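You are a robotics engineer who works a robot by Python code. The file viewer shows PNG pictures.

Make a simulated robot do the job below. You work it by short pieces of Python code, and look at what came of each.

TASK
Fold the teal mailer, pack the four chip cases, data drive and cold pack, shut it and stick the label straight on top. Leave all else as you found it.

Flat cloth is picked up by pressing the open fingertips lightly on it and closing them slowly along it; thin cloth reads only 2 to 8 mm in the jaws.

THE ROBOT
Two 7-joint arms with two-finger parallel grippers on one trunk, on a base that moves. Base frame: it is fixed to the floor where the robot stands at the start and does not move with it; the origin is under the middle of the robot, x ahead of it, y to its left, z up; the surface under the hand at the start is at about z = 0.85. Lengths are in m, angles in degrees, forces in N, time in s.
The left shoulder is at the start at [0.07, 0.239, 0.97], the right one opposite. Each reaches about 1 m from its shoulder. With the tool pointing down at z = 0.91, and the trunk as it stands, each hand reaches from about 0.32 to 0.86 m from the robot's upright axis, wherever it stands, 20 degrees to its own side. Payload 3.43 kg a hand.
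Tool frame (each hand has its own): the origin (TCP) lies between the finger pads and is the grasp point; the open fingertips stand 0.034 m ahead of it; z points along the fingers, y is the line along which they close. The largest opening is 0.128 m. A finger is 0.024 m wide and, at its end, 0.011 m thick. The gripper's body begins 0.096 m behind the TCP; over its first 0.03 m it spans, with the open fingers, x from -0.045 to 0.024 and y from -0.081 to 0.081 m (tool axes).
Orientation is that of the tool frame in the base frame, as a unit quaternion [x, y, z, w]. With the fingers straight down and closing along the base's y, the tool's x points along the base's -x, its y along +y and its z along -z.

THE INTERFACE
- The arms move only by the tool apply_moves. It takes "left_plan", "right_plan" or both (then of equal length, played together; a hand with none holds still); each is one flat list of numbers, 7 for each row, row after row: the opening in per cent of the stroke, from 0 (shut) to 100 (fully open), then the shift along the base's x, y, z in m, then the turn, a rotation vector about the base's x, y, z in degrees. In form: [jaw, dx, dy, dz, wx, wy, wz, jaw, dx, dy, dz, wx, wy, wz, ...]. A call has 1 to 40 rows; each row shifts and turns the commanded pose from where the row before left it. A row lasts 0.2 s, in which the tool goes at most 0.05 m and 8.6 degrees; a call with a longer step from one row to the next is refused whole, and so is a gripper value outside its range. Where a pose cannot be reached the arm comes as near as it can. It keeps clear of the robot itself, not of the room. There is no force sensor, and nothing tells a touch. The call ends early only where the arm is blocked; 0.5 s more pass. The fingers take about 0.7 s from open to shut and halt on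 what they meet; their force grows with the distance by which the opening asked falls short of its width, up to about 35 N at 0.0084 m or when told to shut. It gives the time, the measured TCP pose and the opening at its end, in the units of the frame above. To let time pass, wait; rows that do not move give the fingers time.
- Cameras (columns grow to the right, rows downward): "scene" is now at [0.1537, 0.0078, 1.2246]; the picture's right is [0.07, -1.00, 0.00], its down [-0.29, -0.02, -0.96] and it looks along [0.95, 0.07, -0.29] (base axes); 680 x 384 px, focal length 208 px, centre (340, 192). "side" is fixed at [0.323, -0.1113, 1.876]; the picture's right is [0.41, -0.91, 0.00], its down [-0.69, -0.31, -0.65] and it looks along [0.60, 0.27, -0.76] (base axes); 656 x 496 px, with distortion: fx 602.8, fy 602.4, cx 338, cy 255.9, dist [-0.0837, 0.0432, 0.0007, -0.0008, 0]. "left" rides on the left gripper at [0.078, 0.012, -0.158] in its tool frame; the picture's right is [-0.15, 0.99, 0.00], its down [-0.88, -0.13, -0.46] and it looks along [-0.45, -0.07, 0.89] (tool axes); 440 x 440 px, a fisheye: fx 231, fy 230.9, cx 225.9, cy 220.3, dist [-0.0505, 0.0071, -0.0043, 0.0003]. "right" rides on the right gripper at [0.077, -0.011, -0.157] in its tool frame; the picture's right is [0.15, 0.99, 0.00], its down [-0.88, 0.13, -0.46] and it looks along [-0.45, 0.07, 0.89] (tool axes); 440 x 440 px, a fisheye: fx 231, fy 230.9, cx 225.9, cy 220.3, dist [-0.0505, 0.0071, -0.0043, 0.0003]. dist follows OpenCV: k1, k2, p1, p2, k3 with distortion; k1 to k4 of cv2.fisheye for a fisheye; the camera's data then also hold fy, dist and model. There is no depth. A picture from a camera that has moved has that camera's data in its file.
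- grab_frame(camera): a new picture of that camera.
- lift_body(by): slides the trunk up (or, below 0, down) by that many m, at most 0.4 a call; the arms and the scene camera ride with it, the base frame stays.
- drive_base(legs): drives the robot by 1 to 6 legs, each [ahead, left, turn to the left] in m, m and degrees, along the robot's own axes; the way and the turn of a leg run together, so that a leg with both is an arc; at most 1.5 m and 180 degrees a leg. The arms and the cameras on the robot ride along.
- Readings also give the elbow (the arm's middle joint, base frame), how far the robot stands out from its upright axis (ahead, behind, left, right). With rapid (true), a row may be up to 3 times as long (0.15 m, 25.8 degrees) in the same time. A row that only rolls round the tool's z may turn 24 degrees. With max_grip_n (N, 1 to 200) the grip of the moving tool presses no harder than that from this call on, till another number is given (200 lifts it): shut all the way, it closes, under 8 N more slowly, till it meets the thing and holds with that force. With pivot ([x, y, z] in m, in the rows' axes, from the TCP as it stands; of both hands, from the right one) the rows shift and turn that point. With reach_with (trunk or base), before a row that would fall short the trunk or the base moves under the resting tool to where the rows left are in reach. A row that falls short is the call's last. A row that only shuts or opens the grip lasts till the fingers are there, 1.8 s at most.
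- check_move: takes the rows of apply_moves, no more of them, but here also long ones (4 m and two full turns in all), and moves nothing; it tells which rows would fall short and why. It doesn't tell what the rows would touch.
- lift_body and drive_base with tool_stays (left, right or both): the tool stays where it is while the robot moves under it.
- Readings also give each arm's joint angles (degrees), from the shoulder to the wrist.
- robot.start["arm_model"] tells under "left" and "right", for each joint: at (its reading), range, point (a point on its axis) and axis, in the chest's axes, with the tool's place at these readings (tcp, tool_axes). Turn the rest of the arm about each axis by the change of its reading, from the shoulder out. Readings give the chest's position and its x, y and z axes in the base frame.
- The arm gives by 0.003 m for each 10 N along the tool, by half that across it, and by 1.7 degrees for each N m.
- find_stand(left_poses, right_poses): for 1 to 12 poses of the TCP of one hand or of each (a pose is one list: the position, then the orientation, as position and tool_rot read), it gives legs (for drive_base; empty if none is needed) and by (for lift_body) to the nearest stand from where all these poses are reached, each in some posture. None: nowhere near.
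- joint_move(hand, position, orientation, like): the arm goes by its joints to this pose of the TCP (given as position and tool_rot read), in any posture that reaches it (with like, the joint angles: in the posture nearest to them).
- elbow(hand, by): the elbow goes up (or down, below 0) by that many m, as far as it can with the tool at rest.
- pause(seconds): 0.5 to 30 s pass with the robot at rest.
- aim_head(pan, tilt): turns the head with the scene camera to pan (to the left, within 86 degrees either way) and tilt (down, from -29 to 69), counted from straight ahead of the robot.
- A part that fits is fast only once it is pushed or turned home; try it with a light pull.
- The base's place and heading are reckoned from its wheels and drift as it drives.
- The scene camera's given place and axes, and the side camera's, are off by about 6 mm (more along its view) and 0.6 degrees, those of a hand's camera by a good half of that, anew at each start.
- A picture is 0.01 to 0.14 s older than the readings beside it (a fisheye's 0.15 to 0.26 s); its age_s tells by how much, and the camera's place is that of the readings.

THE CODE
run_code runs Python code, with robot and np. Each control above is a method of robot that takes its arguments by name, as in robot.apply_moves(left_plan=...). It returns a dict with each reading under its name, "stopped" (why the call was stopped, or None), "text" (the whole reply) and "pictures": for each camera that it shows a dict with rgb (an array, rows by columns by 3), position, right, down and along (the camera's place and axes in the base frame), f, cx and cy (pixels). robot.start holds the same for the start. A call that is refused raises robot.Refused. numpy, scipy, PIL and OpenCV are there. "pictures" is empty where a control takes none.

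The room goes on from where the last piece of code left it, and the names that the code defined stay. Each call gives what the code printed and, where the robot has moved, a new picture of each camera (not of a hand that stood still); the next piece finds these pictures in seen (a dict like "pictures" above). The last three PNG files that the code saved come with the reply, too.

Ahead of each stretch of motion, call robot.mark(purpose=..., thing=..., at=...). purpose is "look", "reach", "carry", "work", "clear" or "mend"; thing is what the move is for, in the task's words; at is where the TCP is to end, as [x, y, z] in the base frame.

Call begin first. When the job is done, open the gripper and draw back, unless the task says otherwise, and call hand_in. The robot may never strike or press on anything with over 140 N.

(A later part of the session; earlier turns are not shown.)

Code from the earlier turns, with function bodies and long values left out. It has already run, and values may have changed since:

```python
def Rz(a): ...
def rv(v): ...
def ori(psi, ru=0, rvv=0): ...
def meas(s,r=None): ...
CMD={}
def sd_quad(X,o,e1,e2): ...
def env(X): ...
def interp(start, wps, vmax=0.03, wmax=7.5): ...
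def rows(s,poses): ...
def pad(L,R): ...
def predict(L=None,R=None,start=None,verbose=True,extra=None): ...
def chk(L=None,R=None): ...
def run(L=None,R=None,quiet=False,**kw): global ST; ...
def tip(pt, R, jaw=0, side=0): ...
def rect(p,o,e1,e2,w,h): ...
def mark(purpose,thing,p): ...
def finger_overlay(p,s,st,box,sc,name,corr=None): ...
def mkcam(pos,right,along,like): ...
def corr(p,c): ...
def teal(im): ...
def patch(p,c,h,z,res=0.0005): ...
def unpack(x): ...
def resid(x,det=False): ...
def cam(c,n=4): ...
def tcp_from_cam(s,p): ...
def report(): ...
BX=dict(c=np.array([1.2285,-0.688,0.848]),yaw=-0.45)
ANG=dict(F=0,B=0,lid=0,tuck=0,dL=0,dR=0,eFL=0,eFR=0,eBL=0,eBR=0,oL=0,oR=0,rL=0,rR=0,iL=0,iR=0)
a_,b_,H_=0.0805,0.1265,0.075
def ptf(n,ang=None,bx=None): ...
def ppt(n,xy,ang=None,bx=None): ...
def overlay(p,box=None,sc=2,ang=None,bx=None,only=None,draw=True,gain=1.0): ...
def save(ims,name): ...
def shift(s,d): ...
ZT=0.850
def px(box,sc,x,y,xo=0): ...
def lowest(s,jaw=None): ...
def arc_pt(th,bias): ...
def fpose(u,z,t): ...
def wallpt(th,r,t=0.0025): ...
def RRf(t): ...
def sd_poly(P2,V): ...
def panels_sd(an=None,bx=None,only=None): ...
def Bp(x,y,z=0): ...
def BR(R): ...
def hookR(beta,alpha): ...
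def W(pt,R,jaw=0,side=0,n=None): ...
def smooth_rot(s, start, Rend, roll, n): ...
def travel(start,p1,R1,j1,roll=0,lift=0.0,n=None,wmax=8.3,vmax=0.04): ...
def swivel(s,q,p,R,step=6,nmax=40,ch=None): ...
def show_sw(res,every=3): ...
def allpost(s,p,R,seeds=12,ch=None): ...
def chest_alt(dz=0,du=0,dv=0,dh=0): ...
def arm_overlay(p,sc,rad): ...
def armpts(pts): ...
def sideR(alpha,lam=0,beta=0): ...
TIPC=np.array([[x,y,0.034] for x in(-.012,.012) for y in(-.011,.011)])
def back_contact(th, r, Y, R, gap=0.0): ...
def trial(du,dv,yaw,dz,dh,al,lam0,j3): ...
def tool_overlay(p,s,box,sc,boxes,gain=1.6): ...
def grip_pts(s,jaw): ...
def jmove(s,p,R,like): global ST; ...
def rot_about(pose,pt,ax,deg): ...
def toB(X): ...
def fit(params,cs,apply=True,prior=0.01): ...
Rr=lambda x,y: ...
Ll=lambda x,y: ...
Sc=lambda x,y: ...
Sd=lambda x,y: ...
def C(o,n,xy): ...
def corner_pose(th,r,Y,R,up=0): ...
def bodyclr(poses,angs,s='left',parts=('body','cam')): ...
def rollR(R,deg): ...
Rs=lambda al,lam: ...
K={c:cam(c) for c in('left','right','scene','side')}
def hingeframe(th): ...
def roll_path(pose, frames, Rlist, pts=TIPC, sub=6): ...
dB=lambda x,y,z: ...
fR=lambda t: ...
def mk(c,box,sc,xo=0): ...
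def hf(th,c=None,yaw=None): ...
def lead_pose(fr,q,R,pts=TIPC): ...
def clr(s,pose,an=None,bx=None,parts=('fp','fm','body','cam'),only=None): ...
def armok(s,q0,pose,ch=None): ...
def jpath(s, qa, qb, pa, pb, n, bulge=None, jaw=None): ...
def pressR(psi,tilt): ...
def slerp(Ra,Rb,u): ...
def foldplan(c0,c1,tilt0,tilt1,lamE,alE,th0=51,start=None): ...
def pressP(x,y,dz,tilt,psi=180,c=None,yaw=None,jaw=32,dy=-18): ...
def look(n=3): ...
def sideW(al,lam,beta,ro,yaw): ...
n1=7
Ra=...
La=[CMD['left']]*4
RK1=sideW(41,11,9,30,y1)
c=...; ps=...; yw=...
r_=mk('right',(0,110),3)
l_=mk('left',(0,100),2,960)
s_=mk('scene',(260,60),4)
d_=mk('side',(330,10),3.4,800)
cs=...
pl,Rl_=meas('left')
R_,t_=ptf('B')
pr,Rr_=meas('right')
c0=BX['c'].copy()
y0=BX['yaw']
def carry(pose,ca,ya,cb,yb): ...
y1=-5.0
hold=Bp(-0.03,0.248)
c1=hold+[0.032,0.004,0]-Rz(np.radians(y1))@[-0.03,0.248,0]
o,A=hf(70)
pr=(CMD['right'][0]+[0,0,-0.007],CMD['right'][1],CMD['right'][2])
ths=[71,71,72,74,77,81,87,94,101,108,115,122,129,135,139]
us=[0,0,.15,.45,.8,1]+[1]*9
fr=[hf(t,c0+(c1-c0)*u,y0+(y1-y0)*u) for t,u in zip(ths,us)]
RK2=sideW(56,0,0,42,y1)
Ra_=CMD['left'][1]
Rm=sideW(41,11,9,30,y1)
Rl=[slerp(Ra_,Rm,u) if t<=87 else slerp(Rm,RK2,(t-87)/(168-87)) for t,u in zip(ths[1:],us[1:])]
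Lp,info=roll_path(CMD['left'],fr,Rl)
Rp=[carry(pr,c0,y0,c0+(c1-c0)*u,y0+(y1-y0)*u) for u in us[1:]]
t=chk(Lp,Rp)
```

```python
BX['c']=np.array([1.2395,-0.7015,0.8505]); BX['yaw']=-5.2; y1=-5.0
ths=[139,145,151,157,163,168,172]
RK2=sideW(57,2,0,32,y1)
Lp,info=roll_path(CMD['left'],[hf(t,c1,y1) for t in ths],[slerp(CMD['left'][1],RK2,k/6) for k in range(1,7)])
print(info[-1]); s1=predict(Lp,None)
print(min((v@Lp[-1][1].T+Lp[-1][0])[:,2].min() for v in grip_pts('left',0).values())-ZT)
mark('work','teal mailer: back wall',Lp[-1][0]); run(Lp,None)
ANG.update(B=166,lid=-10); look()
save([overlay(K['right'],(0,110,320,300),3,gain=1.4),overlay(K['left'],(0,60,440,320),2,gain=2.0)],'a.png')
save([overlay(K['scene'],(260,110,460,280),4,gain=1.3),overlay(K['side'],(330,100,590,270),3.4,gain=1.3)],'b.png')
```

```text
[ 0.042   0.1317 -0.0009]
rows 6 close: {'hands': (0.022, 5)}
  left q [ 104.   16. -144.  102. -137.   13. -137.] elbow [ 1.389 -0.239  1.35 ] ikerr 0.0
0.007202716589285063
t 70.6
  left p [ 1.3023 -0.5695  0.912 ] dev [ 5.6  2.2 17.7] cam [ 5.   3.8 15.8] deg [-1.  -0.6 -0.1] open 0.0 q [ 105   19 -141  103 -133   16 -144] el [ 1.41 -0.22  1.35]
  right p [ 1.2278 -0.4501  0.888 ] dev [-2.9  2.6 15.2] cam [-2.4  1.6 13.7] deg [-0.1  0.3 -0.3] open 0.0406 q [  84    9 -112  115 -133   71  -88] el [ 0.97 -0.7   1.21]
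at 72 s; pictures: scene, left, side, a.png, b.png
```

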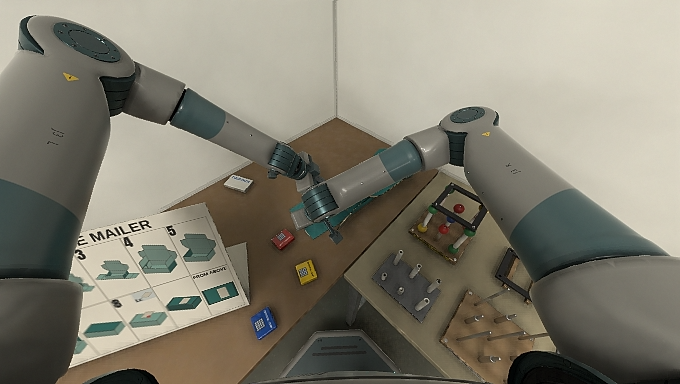

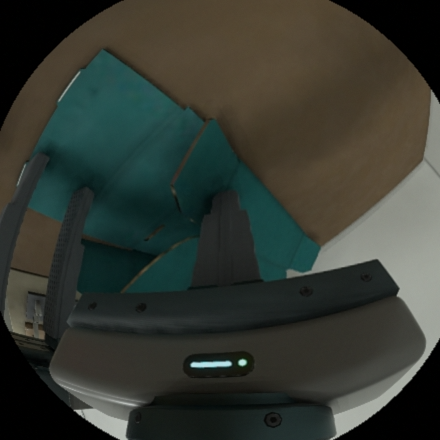

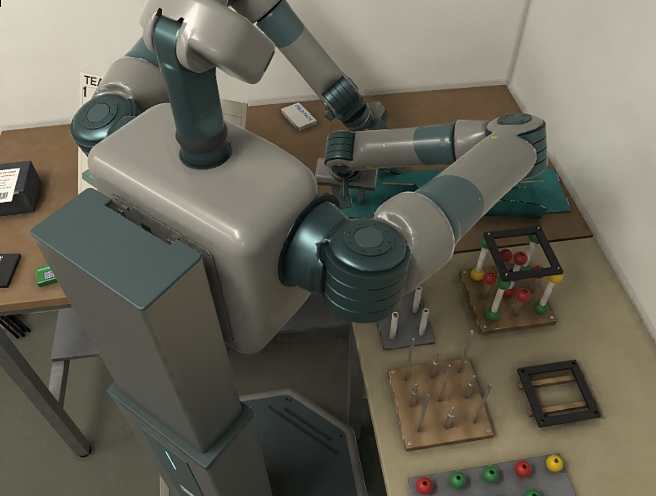

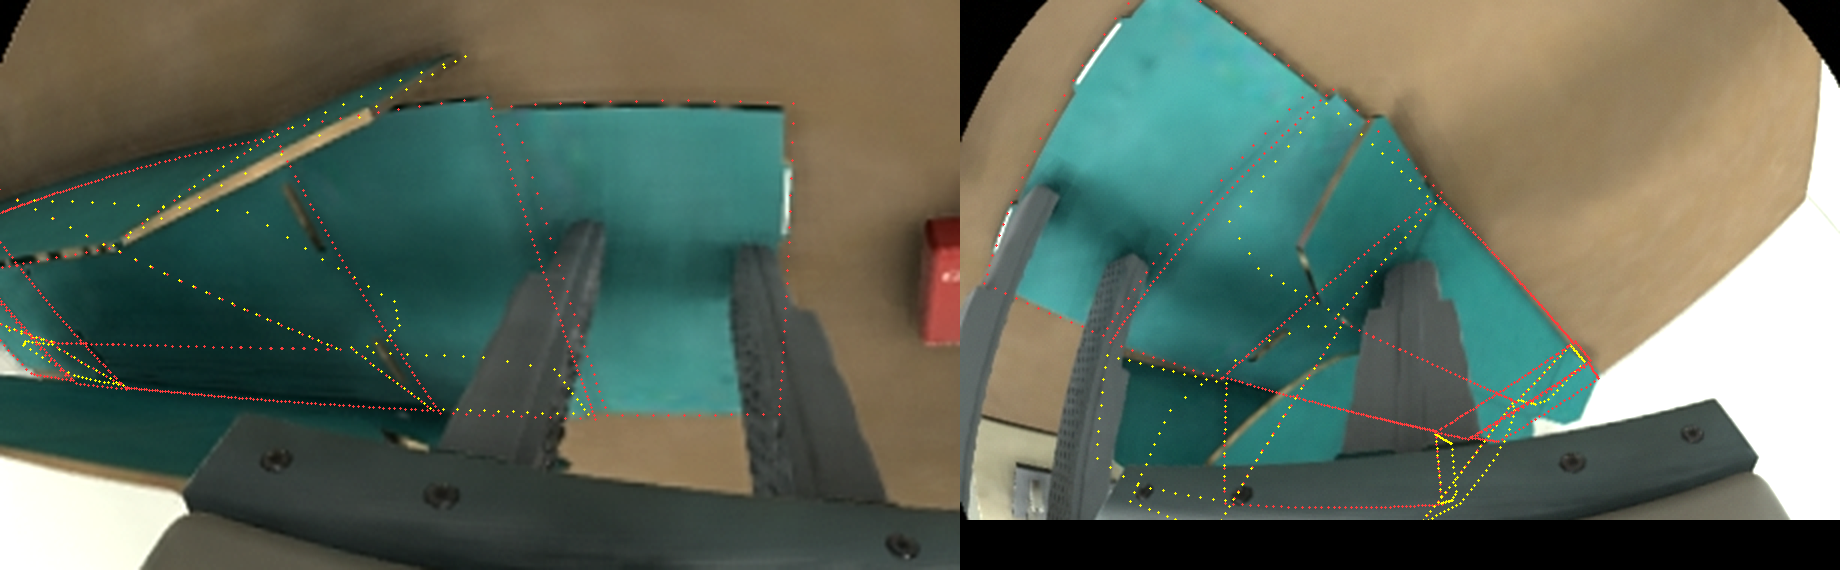

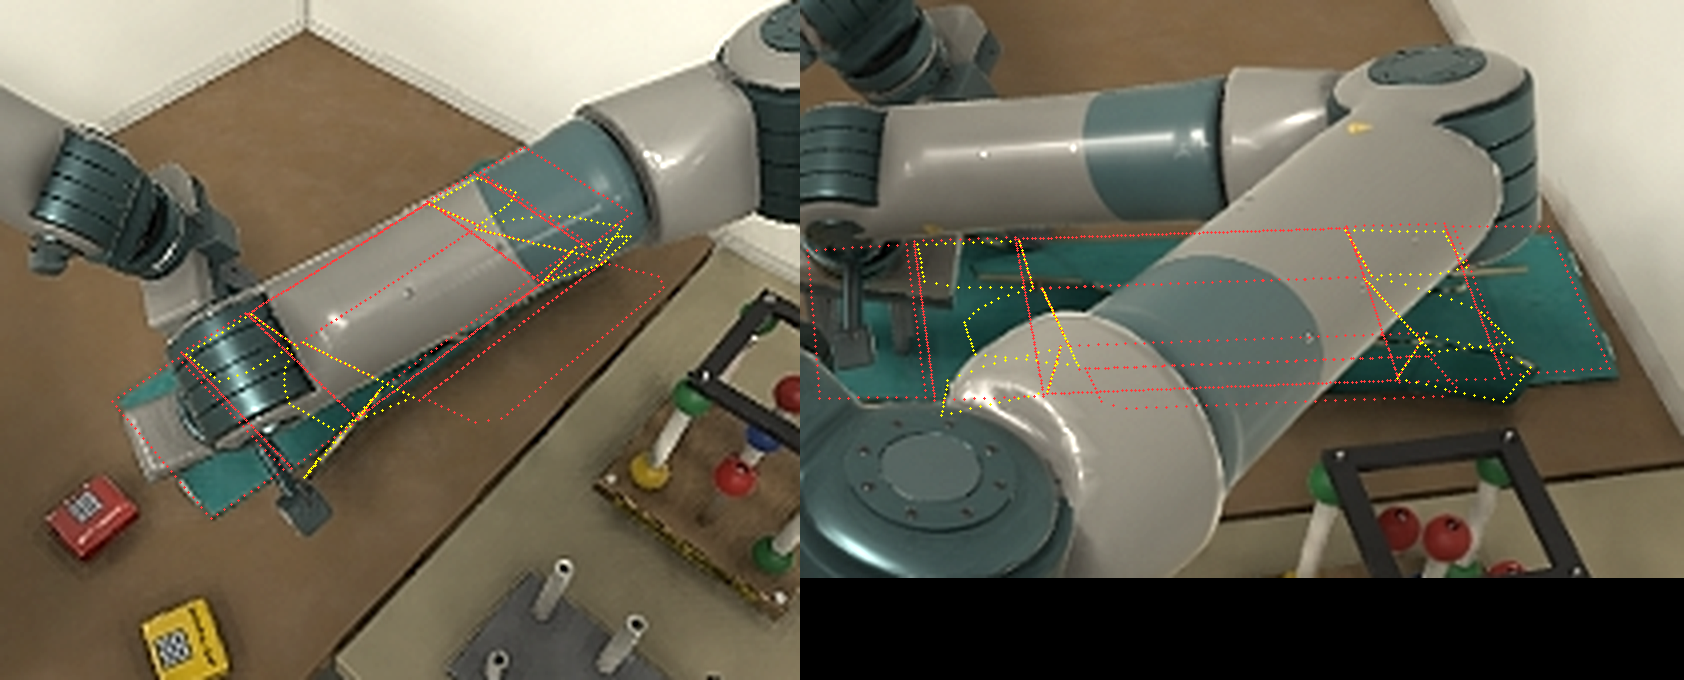

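```python
l_=mk('left',(0,60),2,960); r_=mk('right',(0,110),3); d_=mk('side',(330,100),3.4,800)
cs=[C(l_(1336,95),'oL',(.0825,.2025)),C(l_(1380,117),'eBL',(.084,.2005)),C(l_(1300,248),'eBL',(.14,.2005)),C(l_(1436,200),'base',(.0805,.1265)),C(l_(1598,378),'base',(.0805,-.1265)),C(l_(1580,424),'eBR',(.14,-.2005)),
C(r_(782,108),'iL',(-.076,.282)),C(r_(490,99),'oL',(-.0825,.2025)),C(r_(306,218),'base',(-.043,.122)),C(r_(391,361),'base',(.043,.122)),C(l_(1212,460),'dL',[(.2,.169),(.226,.182)]),C(l_(1340,357),'dL',[(.159,.1175),(.165,.136)]),C(d_(1525,270),'dR',(.287,-.182)),C(d_(980,276),'dL',(.287,.182))]
ANG.update(B=145,lid=0,eBL=-20,eBR=-20)
fit(['x','y','yaw','B','lid','eBL','eBR'],cs)
pl,Rl_=meas('left'); R_,t_=ptf('B'); print('corners r,Y,n',(((TIPC@Rl_.T+pl)-t_)@R_-[0.0805,0,0]).round(4))
save([overlay(K['left'],(110,90,340,300),4,gain=2.2,draw=False),overlay(K['left'],(110,90,340,300),4,gain=2.2)],'a.png')
```

```text
x 1236.6±0.7, y -703.4±0.5, yaw -6.0±0.2, B 146.4±1.0, lid -2.1±1.9, eBL -17.4±0.7, eBR -19.0±1.9 
 res [  1.5  -0.6   0.9  -1.8  -2.1   7.1   1.5  -0.  -14.  -15.9   0.1  -0.1
   2.1  -0.6  -2.1  -0.4  -0.4   0.3   0.4   0.6   0.7   1.1  -0.2   0.6
  -1.1   0.1]
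corners r,Y,n [[ 0.0575  0.1172 -0.0051]
 [ 0.0451  0.1078 -0.0207]
 [ 0.0408  0.1342 -0.0022]
 [ 0.0284  0.1248 -0.0177]]
at 72 s; pictures: a.png
```

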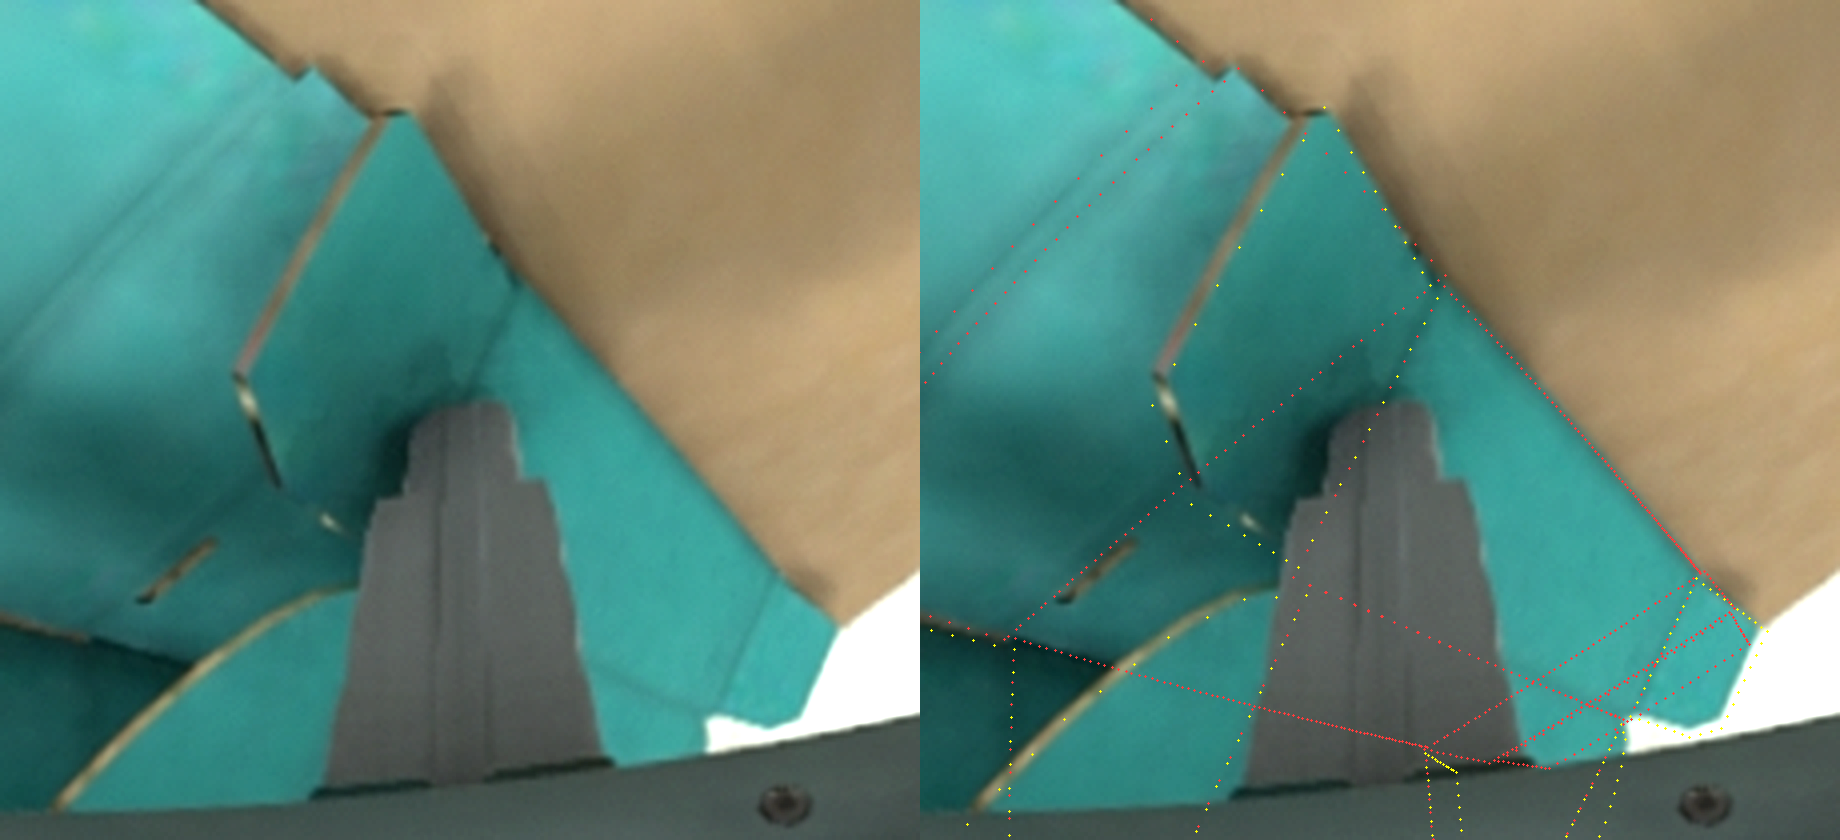

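```python
ANG.update(F=71,eFL=-11,tuck=0,dL=0,dR=0)
def lidR(th,yaw=None,psi=90):
    Q=Rz(np.radians(BX['yaw'] if yaw is None else yaw)); return Q@rv([0,-(th-90),0])@ori(psi)
def lidpose(thw,thl,depth,Y,jaw,c=None,yaw=None,push=0):
    o,A=hf(thw,c,yaw); o2,A2=hf(thl,c,yaw); t=o+A[:,0]*(0.076-push)+A[:,1]*Y+A2[:,0]*(0.229-depth); R=lidR(thl,yaw)
    return (t-R[:,2]*0.034,R,jaw)
pre=lidpose(145,143,-0.025,0.0,45); pin=lidpose(145,143,0.108,0.0,45)
p0,R0,j0=CMD['right']
Ra=[(p0+[0,0,0.018],R0,j0),(p0+BR(np.array([-0.012,0.008,0.05])),R0,j0)]
Rb=travel(Ra[-1],*pre,n=11)
Rb=[(p+BR(np.array([-0.035,0.03,0.045]))*np.sin(np.pi*(k+1)/11),R,j) for k,(p,R,j) in enumerate(Rb)]
Lb=[(CMD['left'][0]+np.array([0.0035,0.001,0.0105])*u,CMD['left'][1],0) for u in (1,1)]
s1=predict(Lb,[CMD['right']]+Ra+Rb,extra=panels_sd(only=['F','eFL','dL','tuck','lid']))
s2=predict(None,interp(pre,[pin]),start=s1)
for c_u in (1.2366,1.20):
    cc=np.array([c_u,-0.70,0.8505]); P_=[lidpose(t,t-2,0.108,0.0,0,c=BX['c']+(cc-BX['c'])*(145-t)/58) for t in np.linspace(145,87,12)]
    s3=predict(None,P_,start=s2)
chk(Lb,[CMD['right']]+Ra+Rb+interp(pre,[pin]))
```

```text
rows 14 close: {'lfm:dL': (0.018, 0), 'lfm:lid': (0.016, 13), 'lbody:dL': (0.051, 0), 'r:model': (0.03, 13), 'rfm:dL': (0.009, 4), 'rfm:tuck': (0.005, 9), 'rbody:eFL': (0.038, 0), 'rbody:dL': (0.006, 0), 'hands': (0.024, 1)}
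  left q [ 105.   17. -143.  102. -130.   13. -144.] elbow [ 1.39  -0.23   1.356] ikerr 0.0
  right q [  49.   71.  -55.  141. -130.   50.  -54.] elbow [ 0.515 -0.753  1.178] ikerr 0.0296
rows 5 close: {'r:model': (0.005, 4)}
  right q [  47.   54.  -60.  125. -140.   51.  -57.] elbow [ 0.619 -0.758  1.094] ikerr 0.0
rows 12 close: {'r:model': (0.005, 0)}
  right q [  89.   -1.  -75.   37. -102.  103.  -91.] elbow [ 1.026 -0.641  1.274] ikerr 0.0001
rows 12 close: {'r:model': (0.005, 0)}
  right q [  87.    7.  -75.   53. -101.  105.  -83.] elbow [ 0.985 -0.686  1.261] ikerr 0.0
check: right hand would fall short: row 8, 9, 10, 11 (row 8: joint 4 at its end (1 is at the shoulder); short by 0.033 m and 8.0 degrees; another posture of the arm reaches the last pose; with reach_with the robot looks for a place from which the rows are in reach)
at 72 s; pictures: scene, side
```

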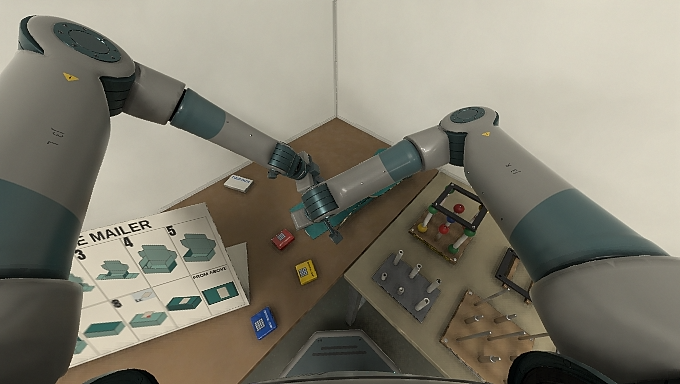

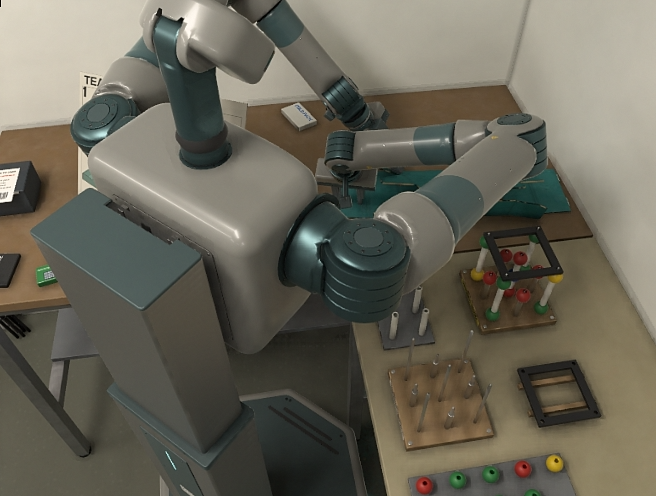

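```python
TL=132
def onlid(Y,r=0.2,dn=0.003,jaw=52,thl=TL):
    o,A=hf(145); o2,A2=hf(143.5); t=o+A[:,0]*0.076+A2[:,0]*(r-0.076)+A[:,1]*Y+A2[:,2]*dn; R=lidR(thl); return (t-R[:,2]*0.034,R,jaw)
p0,R0,j0=CMD['right']
Ra=[(p0+[0,0,0.018],R0,j0)]
Rb=travel(Ra[-1],*onlid(0.222,0.213),n=9)
Rb=[(p+BR(np.array([-0.01,0.012,0.008]))*np.sin(np.pi*(k+1)/9),R,j) for k,(p,R,j) in enumerate(Rb)]
Rc=interp(Rb[-1],[onlid(0.19,0.212)+(1,),onlid(0.0,0.2)+(5,)])
RR=[CMD['right']]+Ra+Rb+Rc
s1=predict(Lb,RR,extra=panels_sd(dict(ANG,B=145,lid=-1.5),only=['F','eFL','dL','tuck','lid']))
for ps in RR[2:]: print({k:round(float(v),3) for k,v in clr('right',ps,dict(B=145,lid=-1.5),only=['eFL','dL','lid','tuck']).items()})
chk(Lb,RR)
```

```text
rows 17 close: {'lfm:dL': (0.018, 16), 'lfm:lid': (0.015, 0), 'lbody:dL': (0.049, 16), 'r:model': (0.029, 16), 'rarm:model': (0.049, 10), 'rfm:F': (0.017, 16), 'rfm:tuck': (0.014, 15), 'rbody:eFL': (0.038, 0), 'rbody:dL': (0.004, 0), 'rbody:tuck': (0.025, 16), 'hands': (0.024, 1)}
  left q [ 105.   17. -143.  102. -130.   13. -144.] elbow [ 1.39  -0.23   1.356] ikerr 0.0
  right q [  72.   54.  -85.  123. -130.   53.  -49.] elbow [ 0.658 -0.793  1.187] ikerr 0.0
{'eFL': 0.042, 'dL': 0.022, 'lid': 0.068, 'tuck': 0.072}
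{'eFL': 0.035, 'dL': 0.031, 'lid': 0.068, 'tuck': 0.07}
{'eFL': 0.033, 'dL': 0.034, 'lid': 0.076, 'tuck': 0.071}
{'eFL': 0.033, 'dL': 0.04, 'lid': 0.088, 'tuck': 0.074}
{'eFL': 0.029, 'dL': 0.044, 'lid': 0.097, 'tuck': 0.079}
{'eFL': 0.027, 'dL': 0.045, 'lid': 0.099, 'tuck': 0.085}
{'eFL': 0.03, 'dL': 0.046, 'lid': 0.1, 'tuck': 0.084}
{'eFL': 0.036, 'dL': 0.045, 'lid': 0.098, 'tuck': 0.085}
{'eFL': 0.042, 'dL': 0.039, 'lid': 0.096, 'tuck': 0.088}
{'eFL': 0.03, 'dL': 0.028, 'lid': 0.066, 'tuck': 0.065}
{'eFL': 0.027, 'dL': 0.028, 'lid': 0.036, 'tuck': 0.032}
{'eFL': 0.025, 'dL': 0.028, 'lid': 0.028, 'tuck': 0.016}
{'eFL': 0.042, 'dL': 0.04, 'lid': 0.028, 'tuck': 0.015}
{'eFL': 0.076, 'dL': 0.072, 'lid': 0.028, 'tuck': 0.014}
{'eFL': 0.112, 'dL': 0.108, 'lid': 0.028, 'tuck': 0.014}
check: every row is in reach
at 72 s; pictures: scene, side
```

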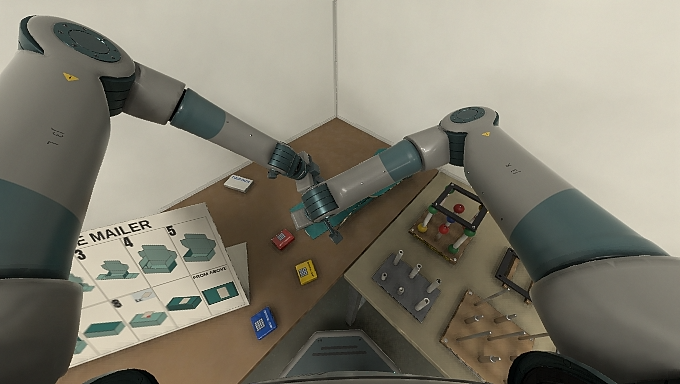

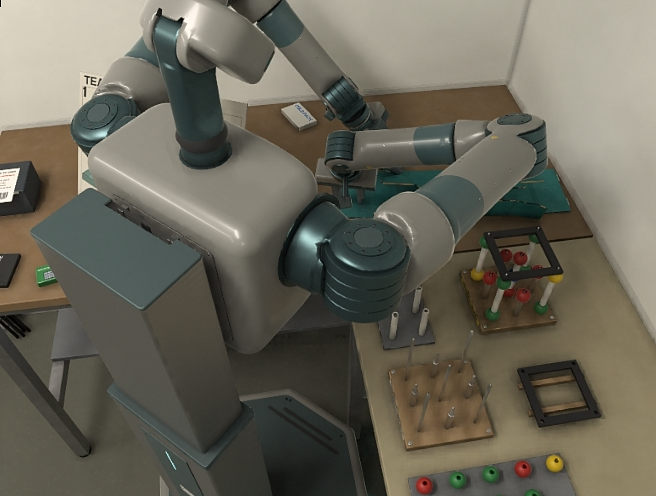

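```python
Lb=[(CMD['left'][0]+np.array([0.0035,0.001,0.0105]),CMD['left'][1],0)]
mark('reach','teal mailer: lid',Rc[-1][0]); run(Lb,[CMD['right']]+Ra+Rb)
look(); ANG.update(B=145,lid=-1.5)
save([overlay(K['right'],(0,60,440,440),2,gain=1.4),overlay(K['left'],(0,60,440,320),2,gain=2.0)],'a.png')
save([overlay(K['scene'],(260,110,460,280),4,gain=1.3),overlay(K['side'],(330,100,590,270),3.4,gain=1.3)],'b.png')
```

```text
Traceback (most recent call last):
  File "code88", line 3, in <module>
    mark('reach','teal mailer: lid',Rc[-1][0]); run(Lb,[CMD['right']]+Ra+Rb)
                                                ~~~^^^^^^^^^^^^^^^^^^^^^^^^^
  File "code10", line 80, in run
    ST=robot.apply_moves(**k); LOG.append({a:b for a,b in ST.items() if a!='pictures'})
Refused: row 3 steps farther than a row can; nothing moved
at 72 s; pictures: scene, side
```

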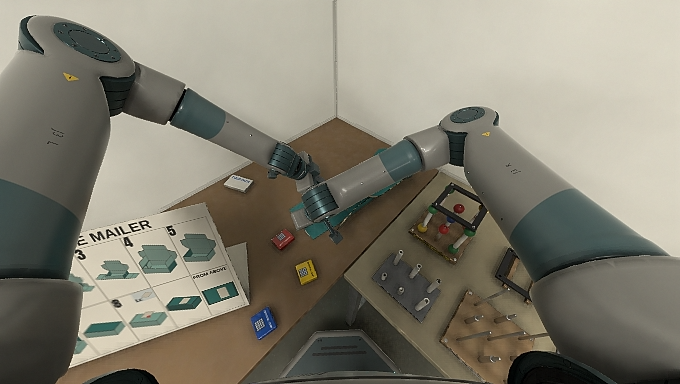

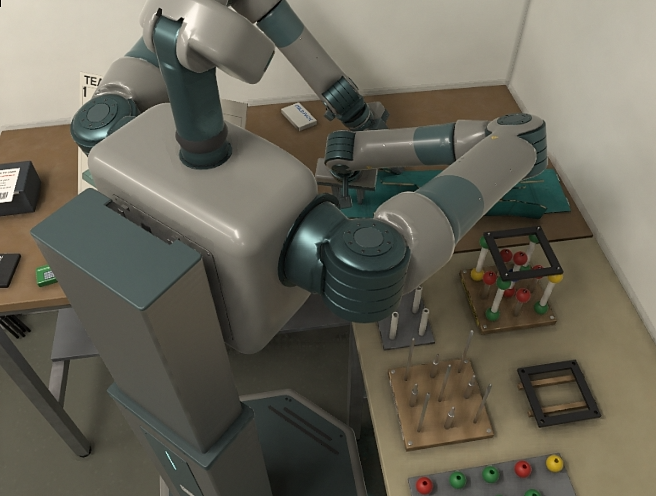

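```python
Rb=travel(Ra[-1],*onlid(0.222,0.213)); n=len(Rb); print(n)
Rb=[(p+BR(np.array([-0.01,0.012,0.008]))*np.sin(np.pi*(k+1)/n),R,j) for k,(p,R,j) in enumerate(Rb)]
mark('reach','teal mailer: lid',Rc[-1][0]); run(Lb,[CMD['right']]+Ra+Rb)
look(); ANG.update(B=145,lid=-1.5)
save([overlay(K['right'],(0,60,440,440),2,gain=1.4),overlay(K['left'],(0,60,440,320),2,gain=2.0)],'a.png')
save([overlay(K['scene'],(260,110,460,280),4,gain=1.3),overlay(K['side'],(330,100,590,270),3.4,gain=1.3)],'b.png')
```

```text
10
t 75.7
  left p [ 1.3027 -0.5707  0.9124] dev [2.4 0.  7.6] cam [1.9 1.  6.5] deg [-0.5 -0.3  0.2] open 0.0 q [ 106   19 -142  104 -132   16 -143] el [ 1.4  -0.22  1.36]
  right p [ 1.1435 -0.4711  0.9995] dev [-0.5 -0.6  1.1] cam [ 0.2  0.1 -0.6] deg [ 0.  -0.2 -0. ] open 0.0665 q [  67   28  -86  144 -149   89  -19] el [ 0.84 -0.75  1.12]
at 76 s; pictures: scene, right, side, a.png, b.png
```

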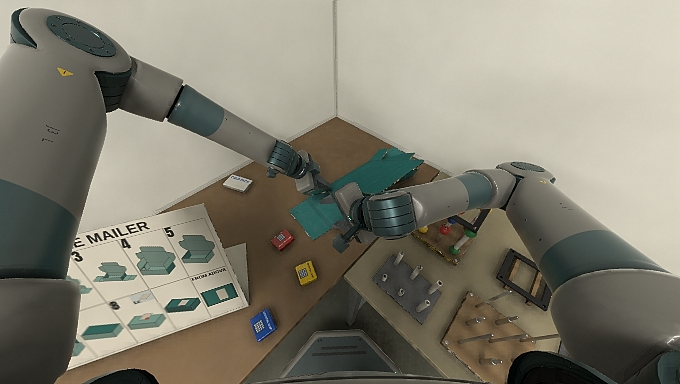

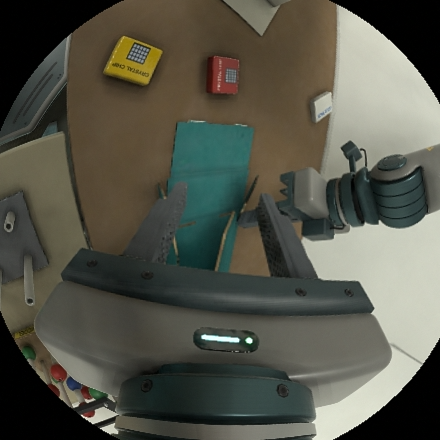

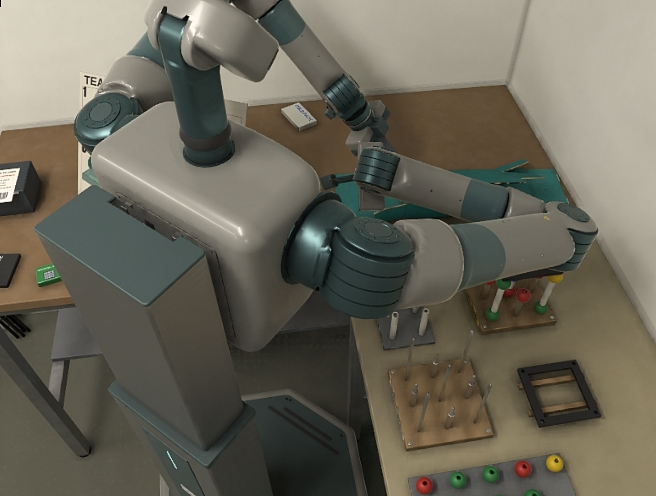

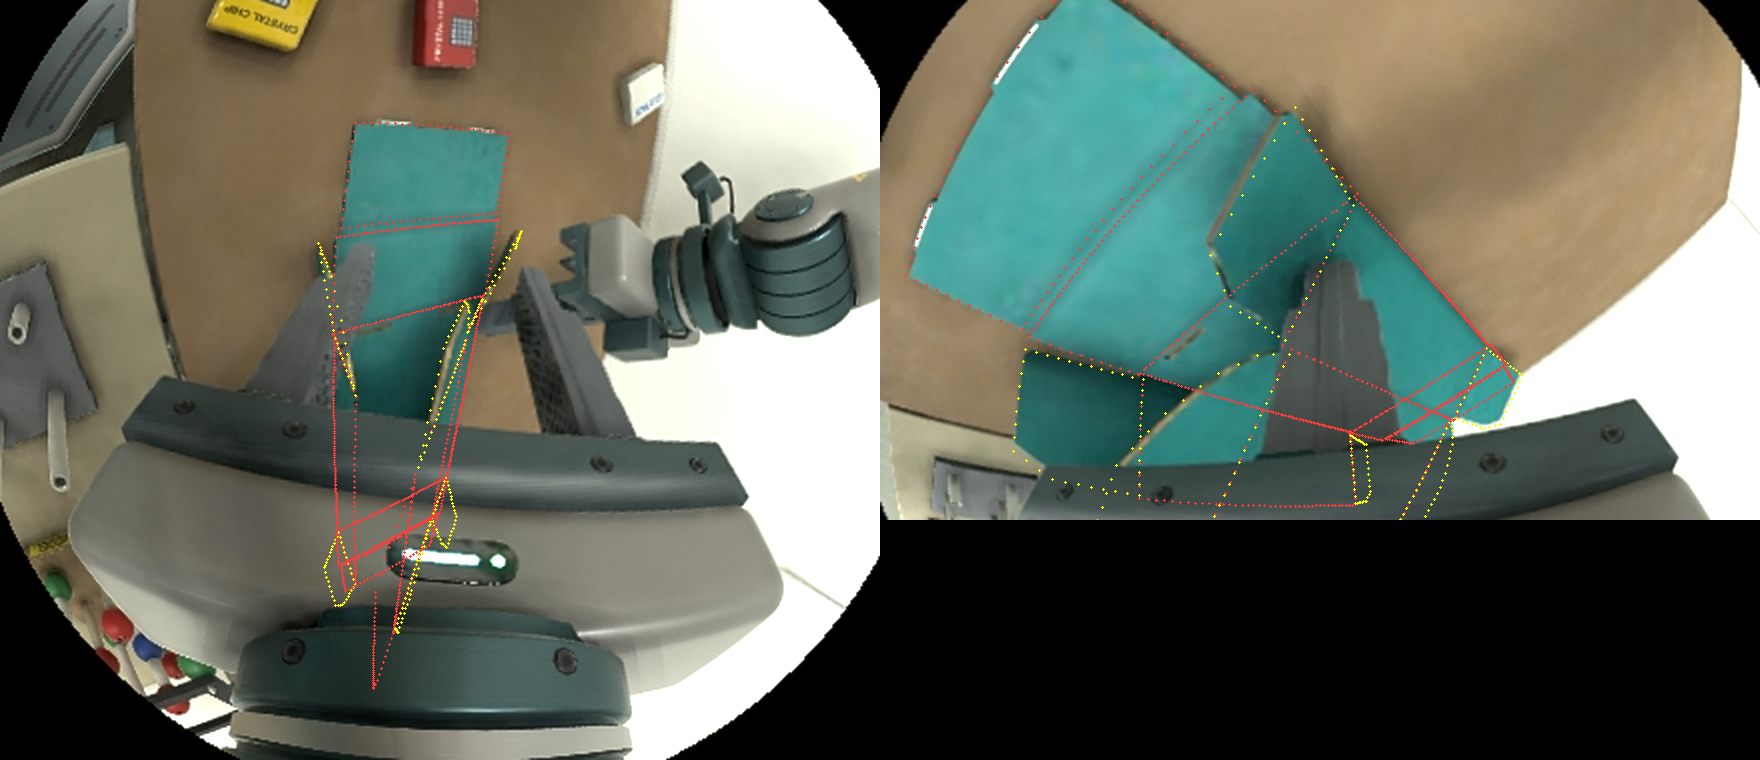

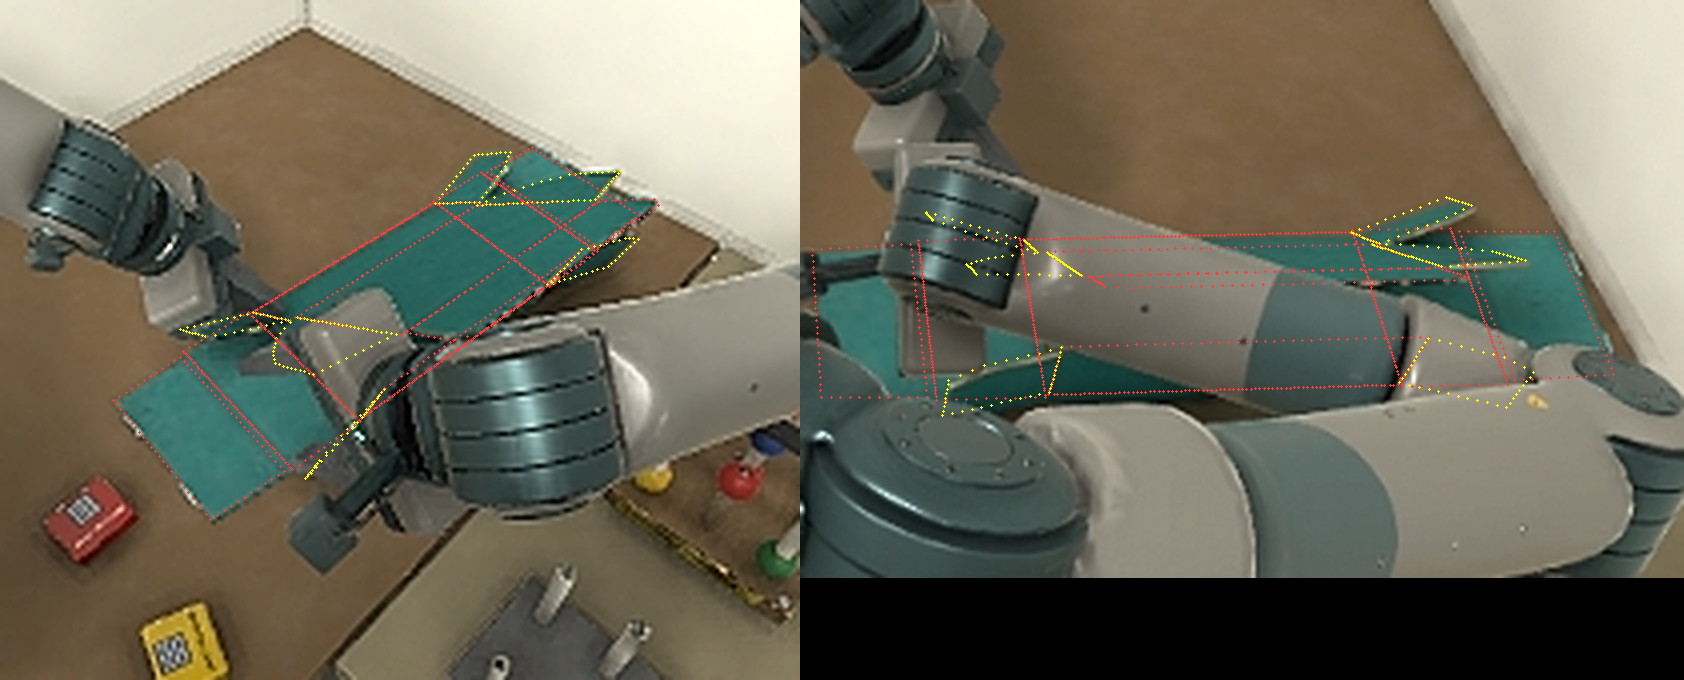

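```python
pin=lidpose(145.5,134,0.108,0.0,0)
Rc=interp(CMD['right'],[onlid(0.19,0.212)+(1,),onlid(0.02,0.2,thl=133)+(4,)])
Rc+=[((Rc[-1][0]*0.4+pin[0]*0.6),pin[1],30),(pin[0],pin[1],12),pin]
s1=predict(None,Rc)
mark('reach','teal mailer: lid',pin[0]); run(None,Rc)
look(); ANG.update(B=145.5,lid=-11.5)
save([overlay(K['right'],(60,100,380,340),2.6,gain=1.4),overlay(K['left'],(0,60,440,320),2,gain=2.0)],'a.png')
```

```text
rows 8 close: {'r:model': (0.028, 4), 'rarm:model': (0.058, 0), 'hands': (0.042, 0)}
  right q [  72.   53.  -84.  123. -131.   53.  -48.] elbow [ 0.668 -0.797  1.189] ikerr 0.0
t 78.0
  left p [ 1.2996 -0.5723  0.9133] dev [-0.7 -1.6  8.5] cam [0.3 1.9 8.4] deg [-0.5 -0.1  0.2] open 0.0 q [ 106   19 -142  104 -132   16 -143] el [ 1.4  -0.22  1.36]
  right p [ 1.1466 -0.6955  1.0087] dev [-0.7 -1.4  3.7] cam [-1.  -0.5  2.9] deg [-0.4 -0.6  0.4] open 0.0028 q [  72   54  -83  124 -131   54  -49] el [ 0.66 -0.8   1.18]
at 78 s; pictures: scene, right, side, a.png
```

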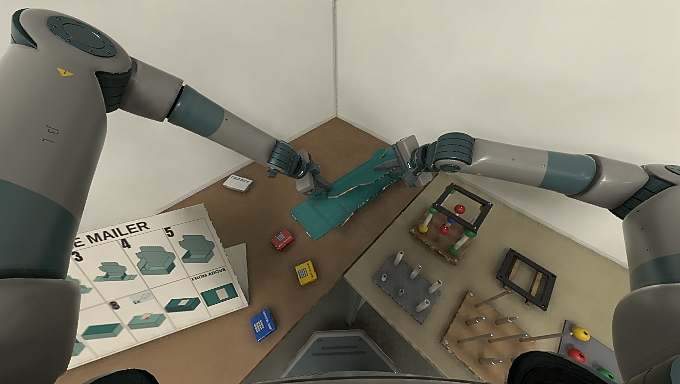

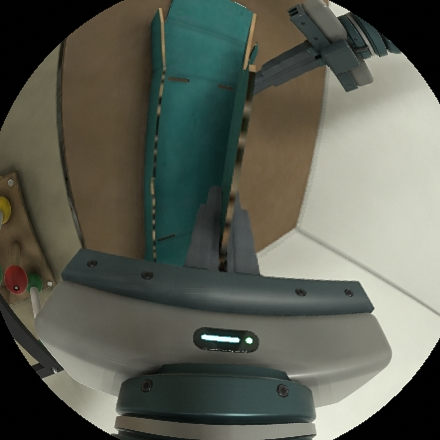

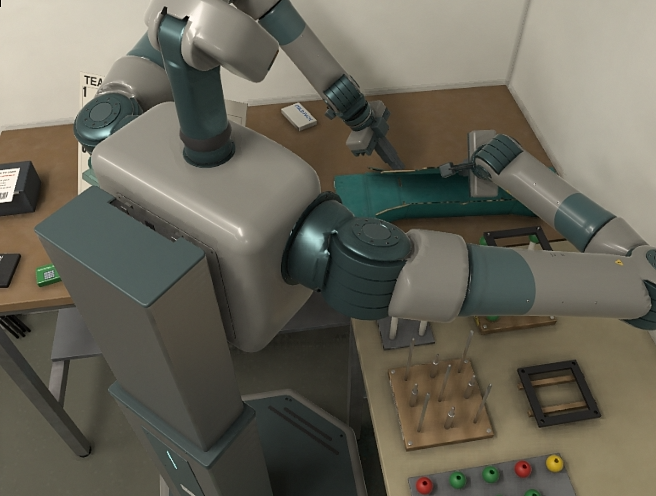

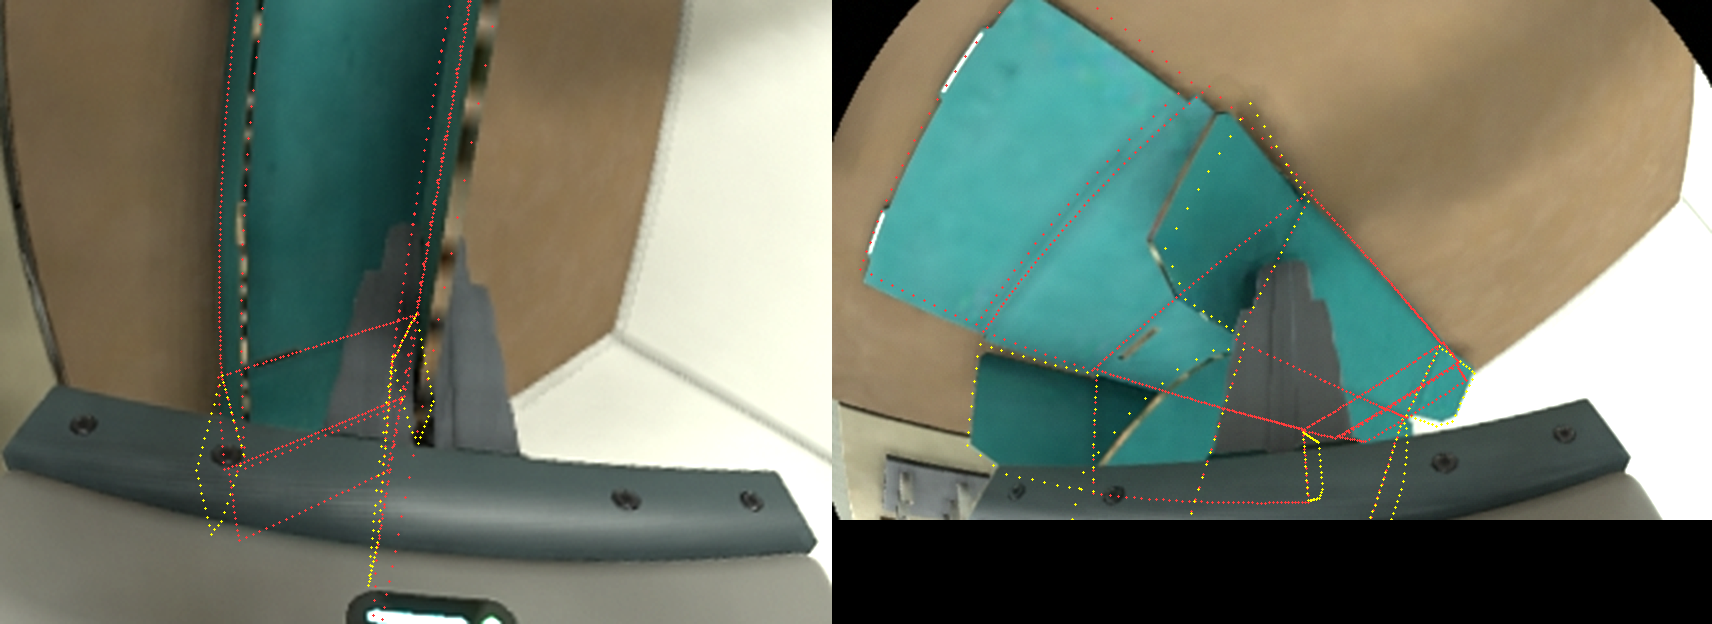

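```python
c0=np.array([1.2360,-0.7040,0.8505]); y0=-6.0; BX['c']=c0.copy(); BX['yaw']=y0
c1=np.array([1.205,-0.711,0.8505]); y1=-3.0
thw=[143,137,129,121,113,105,98,92,88,87,87]; thl=[134,132,126,119,112,105,98,92,88,87,87]
us=[0,0,0,0,0.05,0.25,0.5,0.75,0.95,1,1]; pu=[0,0,0,0,0,0,0,0,0,0.002,0.007]
c00=np.array([1.2366,-0.7034,0.8505])
Rp=[lidpose(a,b,0.108,0.0,0,c=c00+(c1-c00)*u,yaw=y0+(y1-y0)*u,push=q) for a,b,u,q in zip(thw,thl,us,pu)]
# left: follow the wall, then out to the ear
pl,Rl_=meas('left'); st=(pl+[0,0,-0.002],CMD['left'][1],0)
RE0=sideW(52,0,0,8,y1)
Rl=[slerp(CMD['left'][1],RE0,(k+1)/10) for k in range(10)]+[RE0]
La,info=roll_path(st,[hf(t) for t in [146,143,136,127,118]],Rl[:4])
def earpt(th,phi,l,r,c=None,yaw=None,sgn=1,wall='B'):
    # frame of an ear: origin, axes [along hinge r, along ear l, inward normal]
    c=BX['c'] if c is None else c; Q=Rz(np.radians(BX['yaw'] if yaw is None else yaw)); a=np.radians(th); f=np.radians(phi); w=1 if wall=='B' else -1
    e=np.array([w*np.cos(a),0,np.sin(a)]); n=np.array([-w*np.sin(a),0,np.cos(a)]); y=np.array([0,sgn,0.])
    return c+Q@np.array([w*a_,sgn*0.124,0]),Q@np.stack([e,y*np.cos(f)+n*np.sin(f),n*np.cos(f)-y*np.sin(f)],1)
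Lb=[]
for k in range(4,11):
    u=us[k]; w=min(1,(k-3)/5); fr=earpt(thw[k]-2,-9,0,0,c=c0+(c1-c0)*u,yaw=y0+(y1-y0)*u)
    Lb.append(lead_pose(fr,(0.042,0.012+0.04*w,-0.006-0.010*min(1,(k-3)/2)+0.006*(k>=9)),Rl[k])[0])
Lp=La+Lb
for k,lp in enumerate(Lp): print(thw[k],{k_:round(float(v),4) for k_,v in clr('left',lp,dict(B=thw[k],lid=thl[k]-thw[k],eBL=-9),dict(BX,c=c0+(c1-c0)*us[k],yaw=y0+(y1-y0)*us[k]),only=['B','eBL','dL','lid']).items()})
s1=predict(Lp,Rp)
def steps(s,P):
    r=np.array(rows(s,P)).reshape(-1,7); return round(np.linalg.norm(r[:,1:4],axis=1).max(),3),round(np.linalg.norm(r[:,4:],axis=1).max(),1)
print(steps('left',Lp),steps('right',Rp))
```

```text
143 {'B': -0.0001, 'eBL': -0.0015, 'dL': 0.0165, 'lid': 0.0147}
137 {'B': 0.0002, 'eBL': -0.0009, 'dL': 0.0157, 'lid': 0.0139}
129 {'B': 0.0003, 'eBL': -0.0014, 'dL': 0.0141, 'lid': 0.0124}
121 {'B': 0.0015, 'eBL': 0.0006, 'dL': 0.0122, 'lid': 0.0117}
113 {'B': 0.0123, 'eBL': 0.0109, 'dL': 0.0195, 'lid': 0.0222}
105 {'B': 0.0317, 'eBL': 0.0144, 'dL': 0.0394, 'lid': 0.0501}
98 {'B': 0.0387, 'eBL': 0.0113, 'dL': 0.0397, 'lid': 0.0559}
92 {'B': 0.046, 'eBL': 0.0097, 'dL': 0.0435, 'lid': 0.0621}
88 {'B': 0.0536, 'eBL': 0.0101, 'dL': 0.0509, 'lid': 0.0687}
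87 {'B': 0.052, 'eBL': 0.0061, 'dL': 0.0513, 'lid': 0.0674}
87 {'B': 0.052, 'eBL': 0.0061, 'dL': 0.0513, 'lid': 0.0674}
rows 11 close: {'larm:sign': (0.051, 9), 'r:model': (0.05, 0)}
  left q [  97.   36. -129.  111. -137.   26. -130.] elbow [ 1.445 -0.115  1.292] ikerr 0.0001
  right q [ 93.  10. -90.  57. -87.  95. -84.] elbow [ 0.972 -0.703  1.295] ikerr 0.0001
(np.float64(0.031), np.float64(2.5)) (np.float64(0.03), np.float64(7.0))
at 78 s; pictures: none, as the robot has not moved
```

```python
mark('work','teal mailer: back wall',Rp[-1][0]); run(Lp,Rp)
BX['c']=c1.copy(); BX['yaw']=y1; ANG.update(B=87,lid=0,eBL=-8,eBR=-8)
look()
save([overlay(K['right'],(100,0,340,260),3.4,gain=1.4),overlay(K['left'],(0,60,440,320),2,gain=2.0)],'a.png')
save([overlay(K['scene'],(270,100,470,270),4,gain=1.3),overlay(K['side'],(330,80,590,270),3.4,gain=1.3)],'b.png')
```

```text
t 81.6
  left p [ 1.329  -0.5155  0.9111] dev [-1.2 -1.1 -0.1] cam [-0.8  0.6 -1.9] deg [ 0.  -0.1 -0.1] open 0.0 q [  96   37 -127  112 -137   28 -132] el [ 1.45 -0.11  1.29]
  right p [ 1.2988 -0.7145  1.0855] dev [ 1.7  1.4 11.3] cam [1.1 0.3 8.8] deg [-0.7 -0.7  0.3] open 0.0024 q [ 95  11 -90  60 -87  96 -82] el [ 0.97 -0.71  1.3 ]
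at 82 s; pictures: scene, right, left, side, a.png, b.png
```

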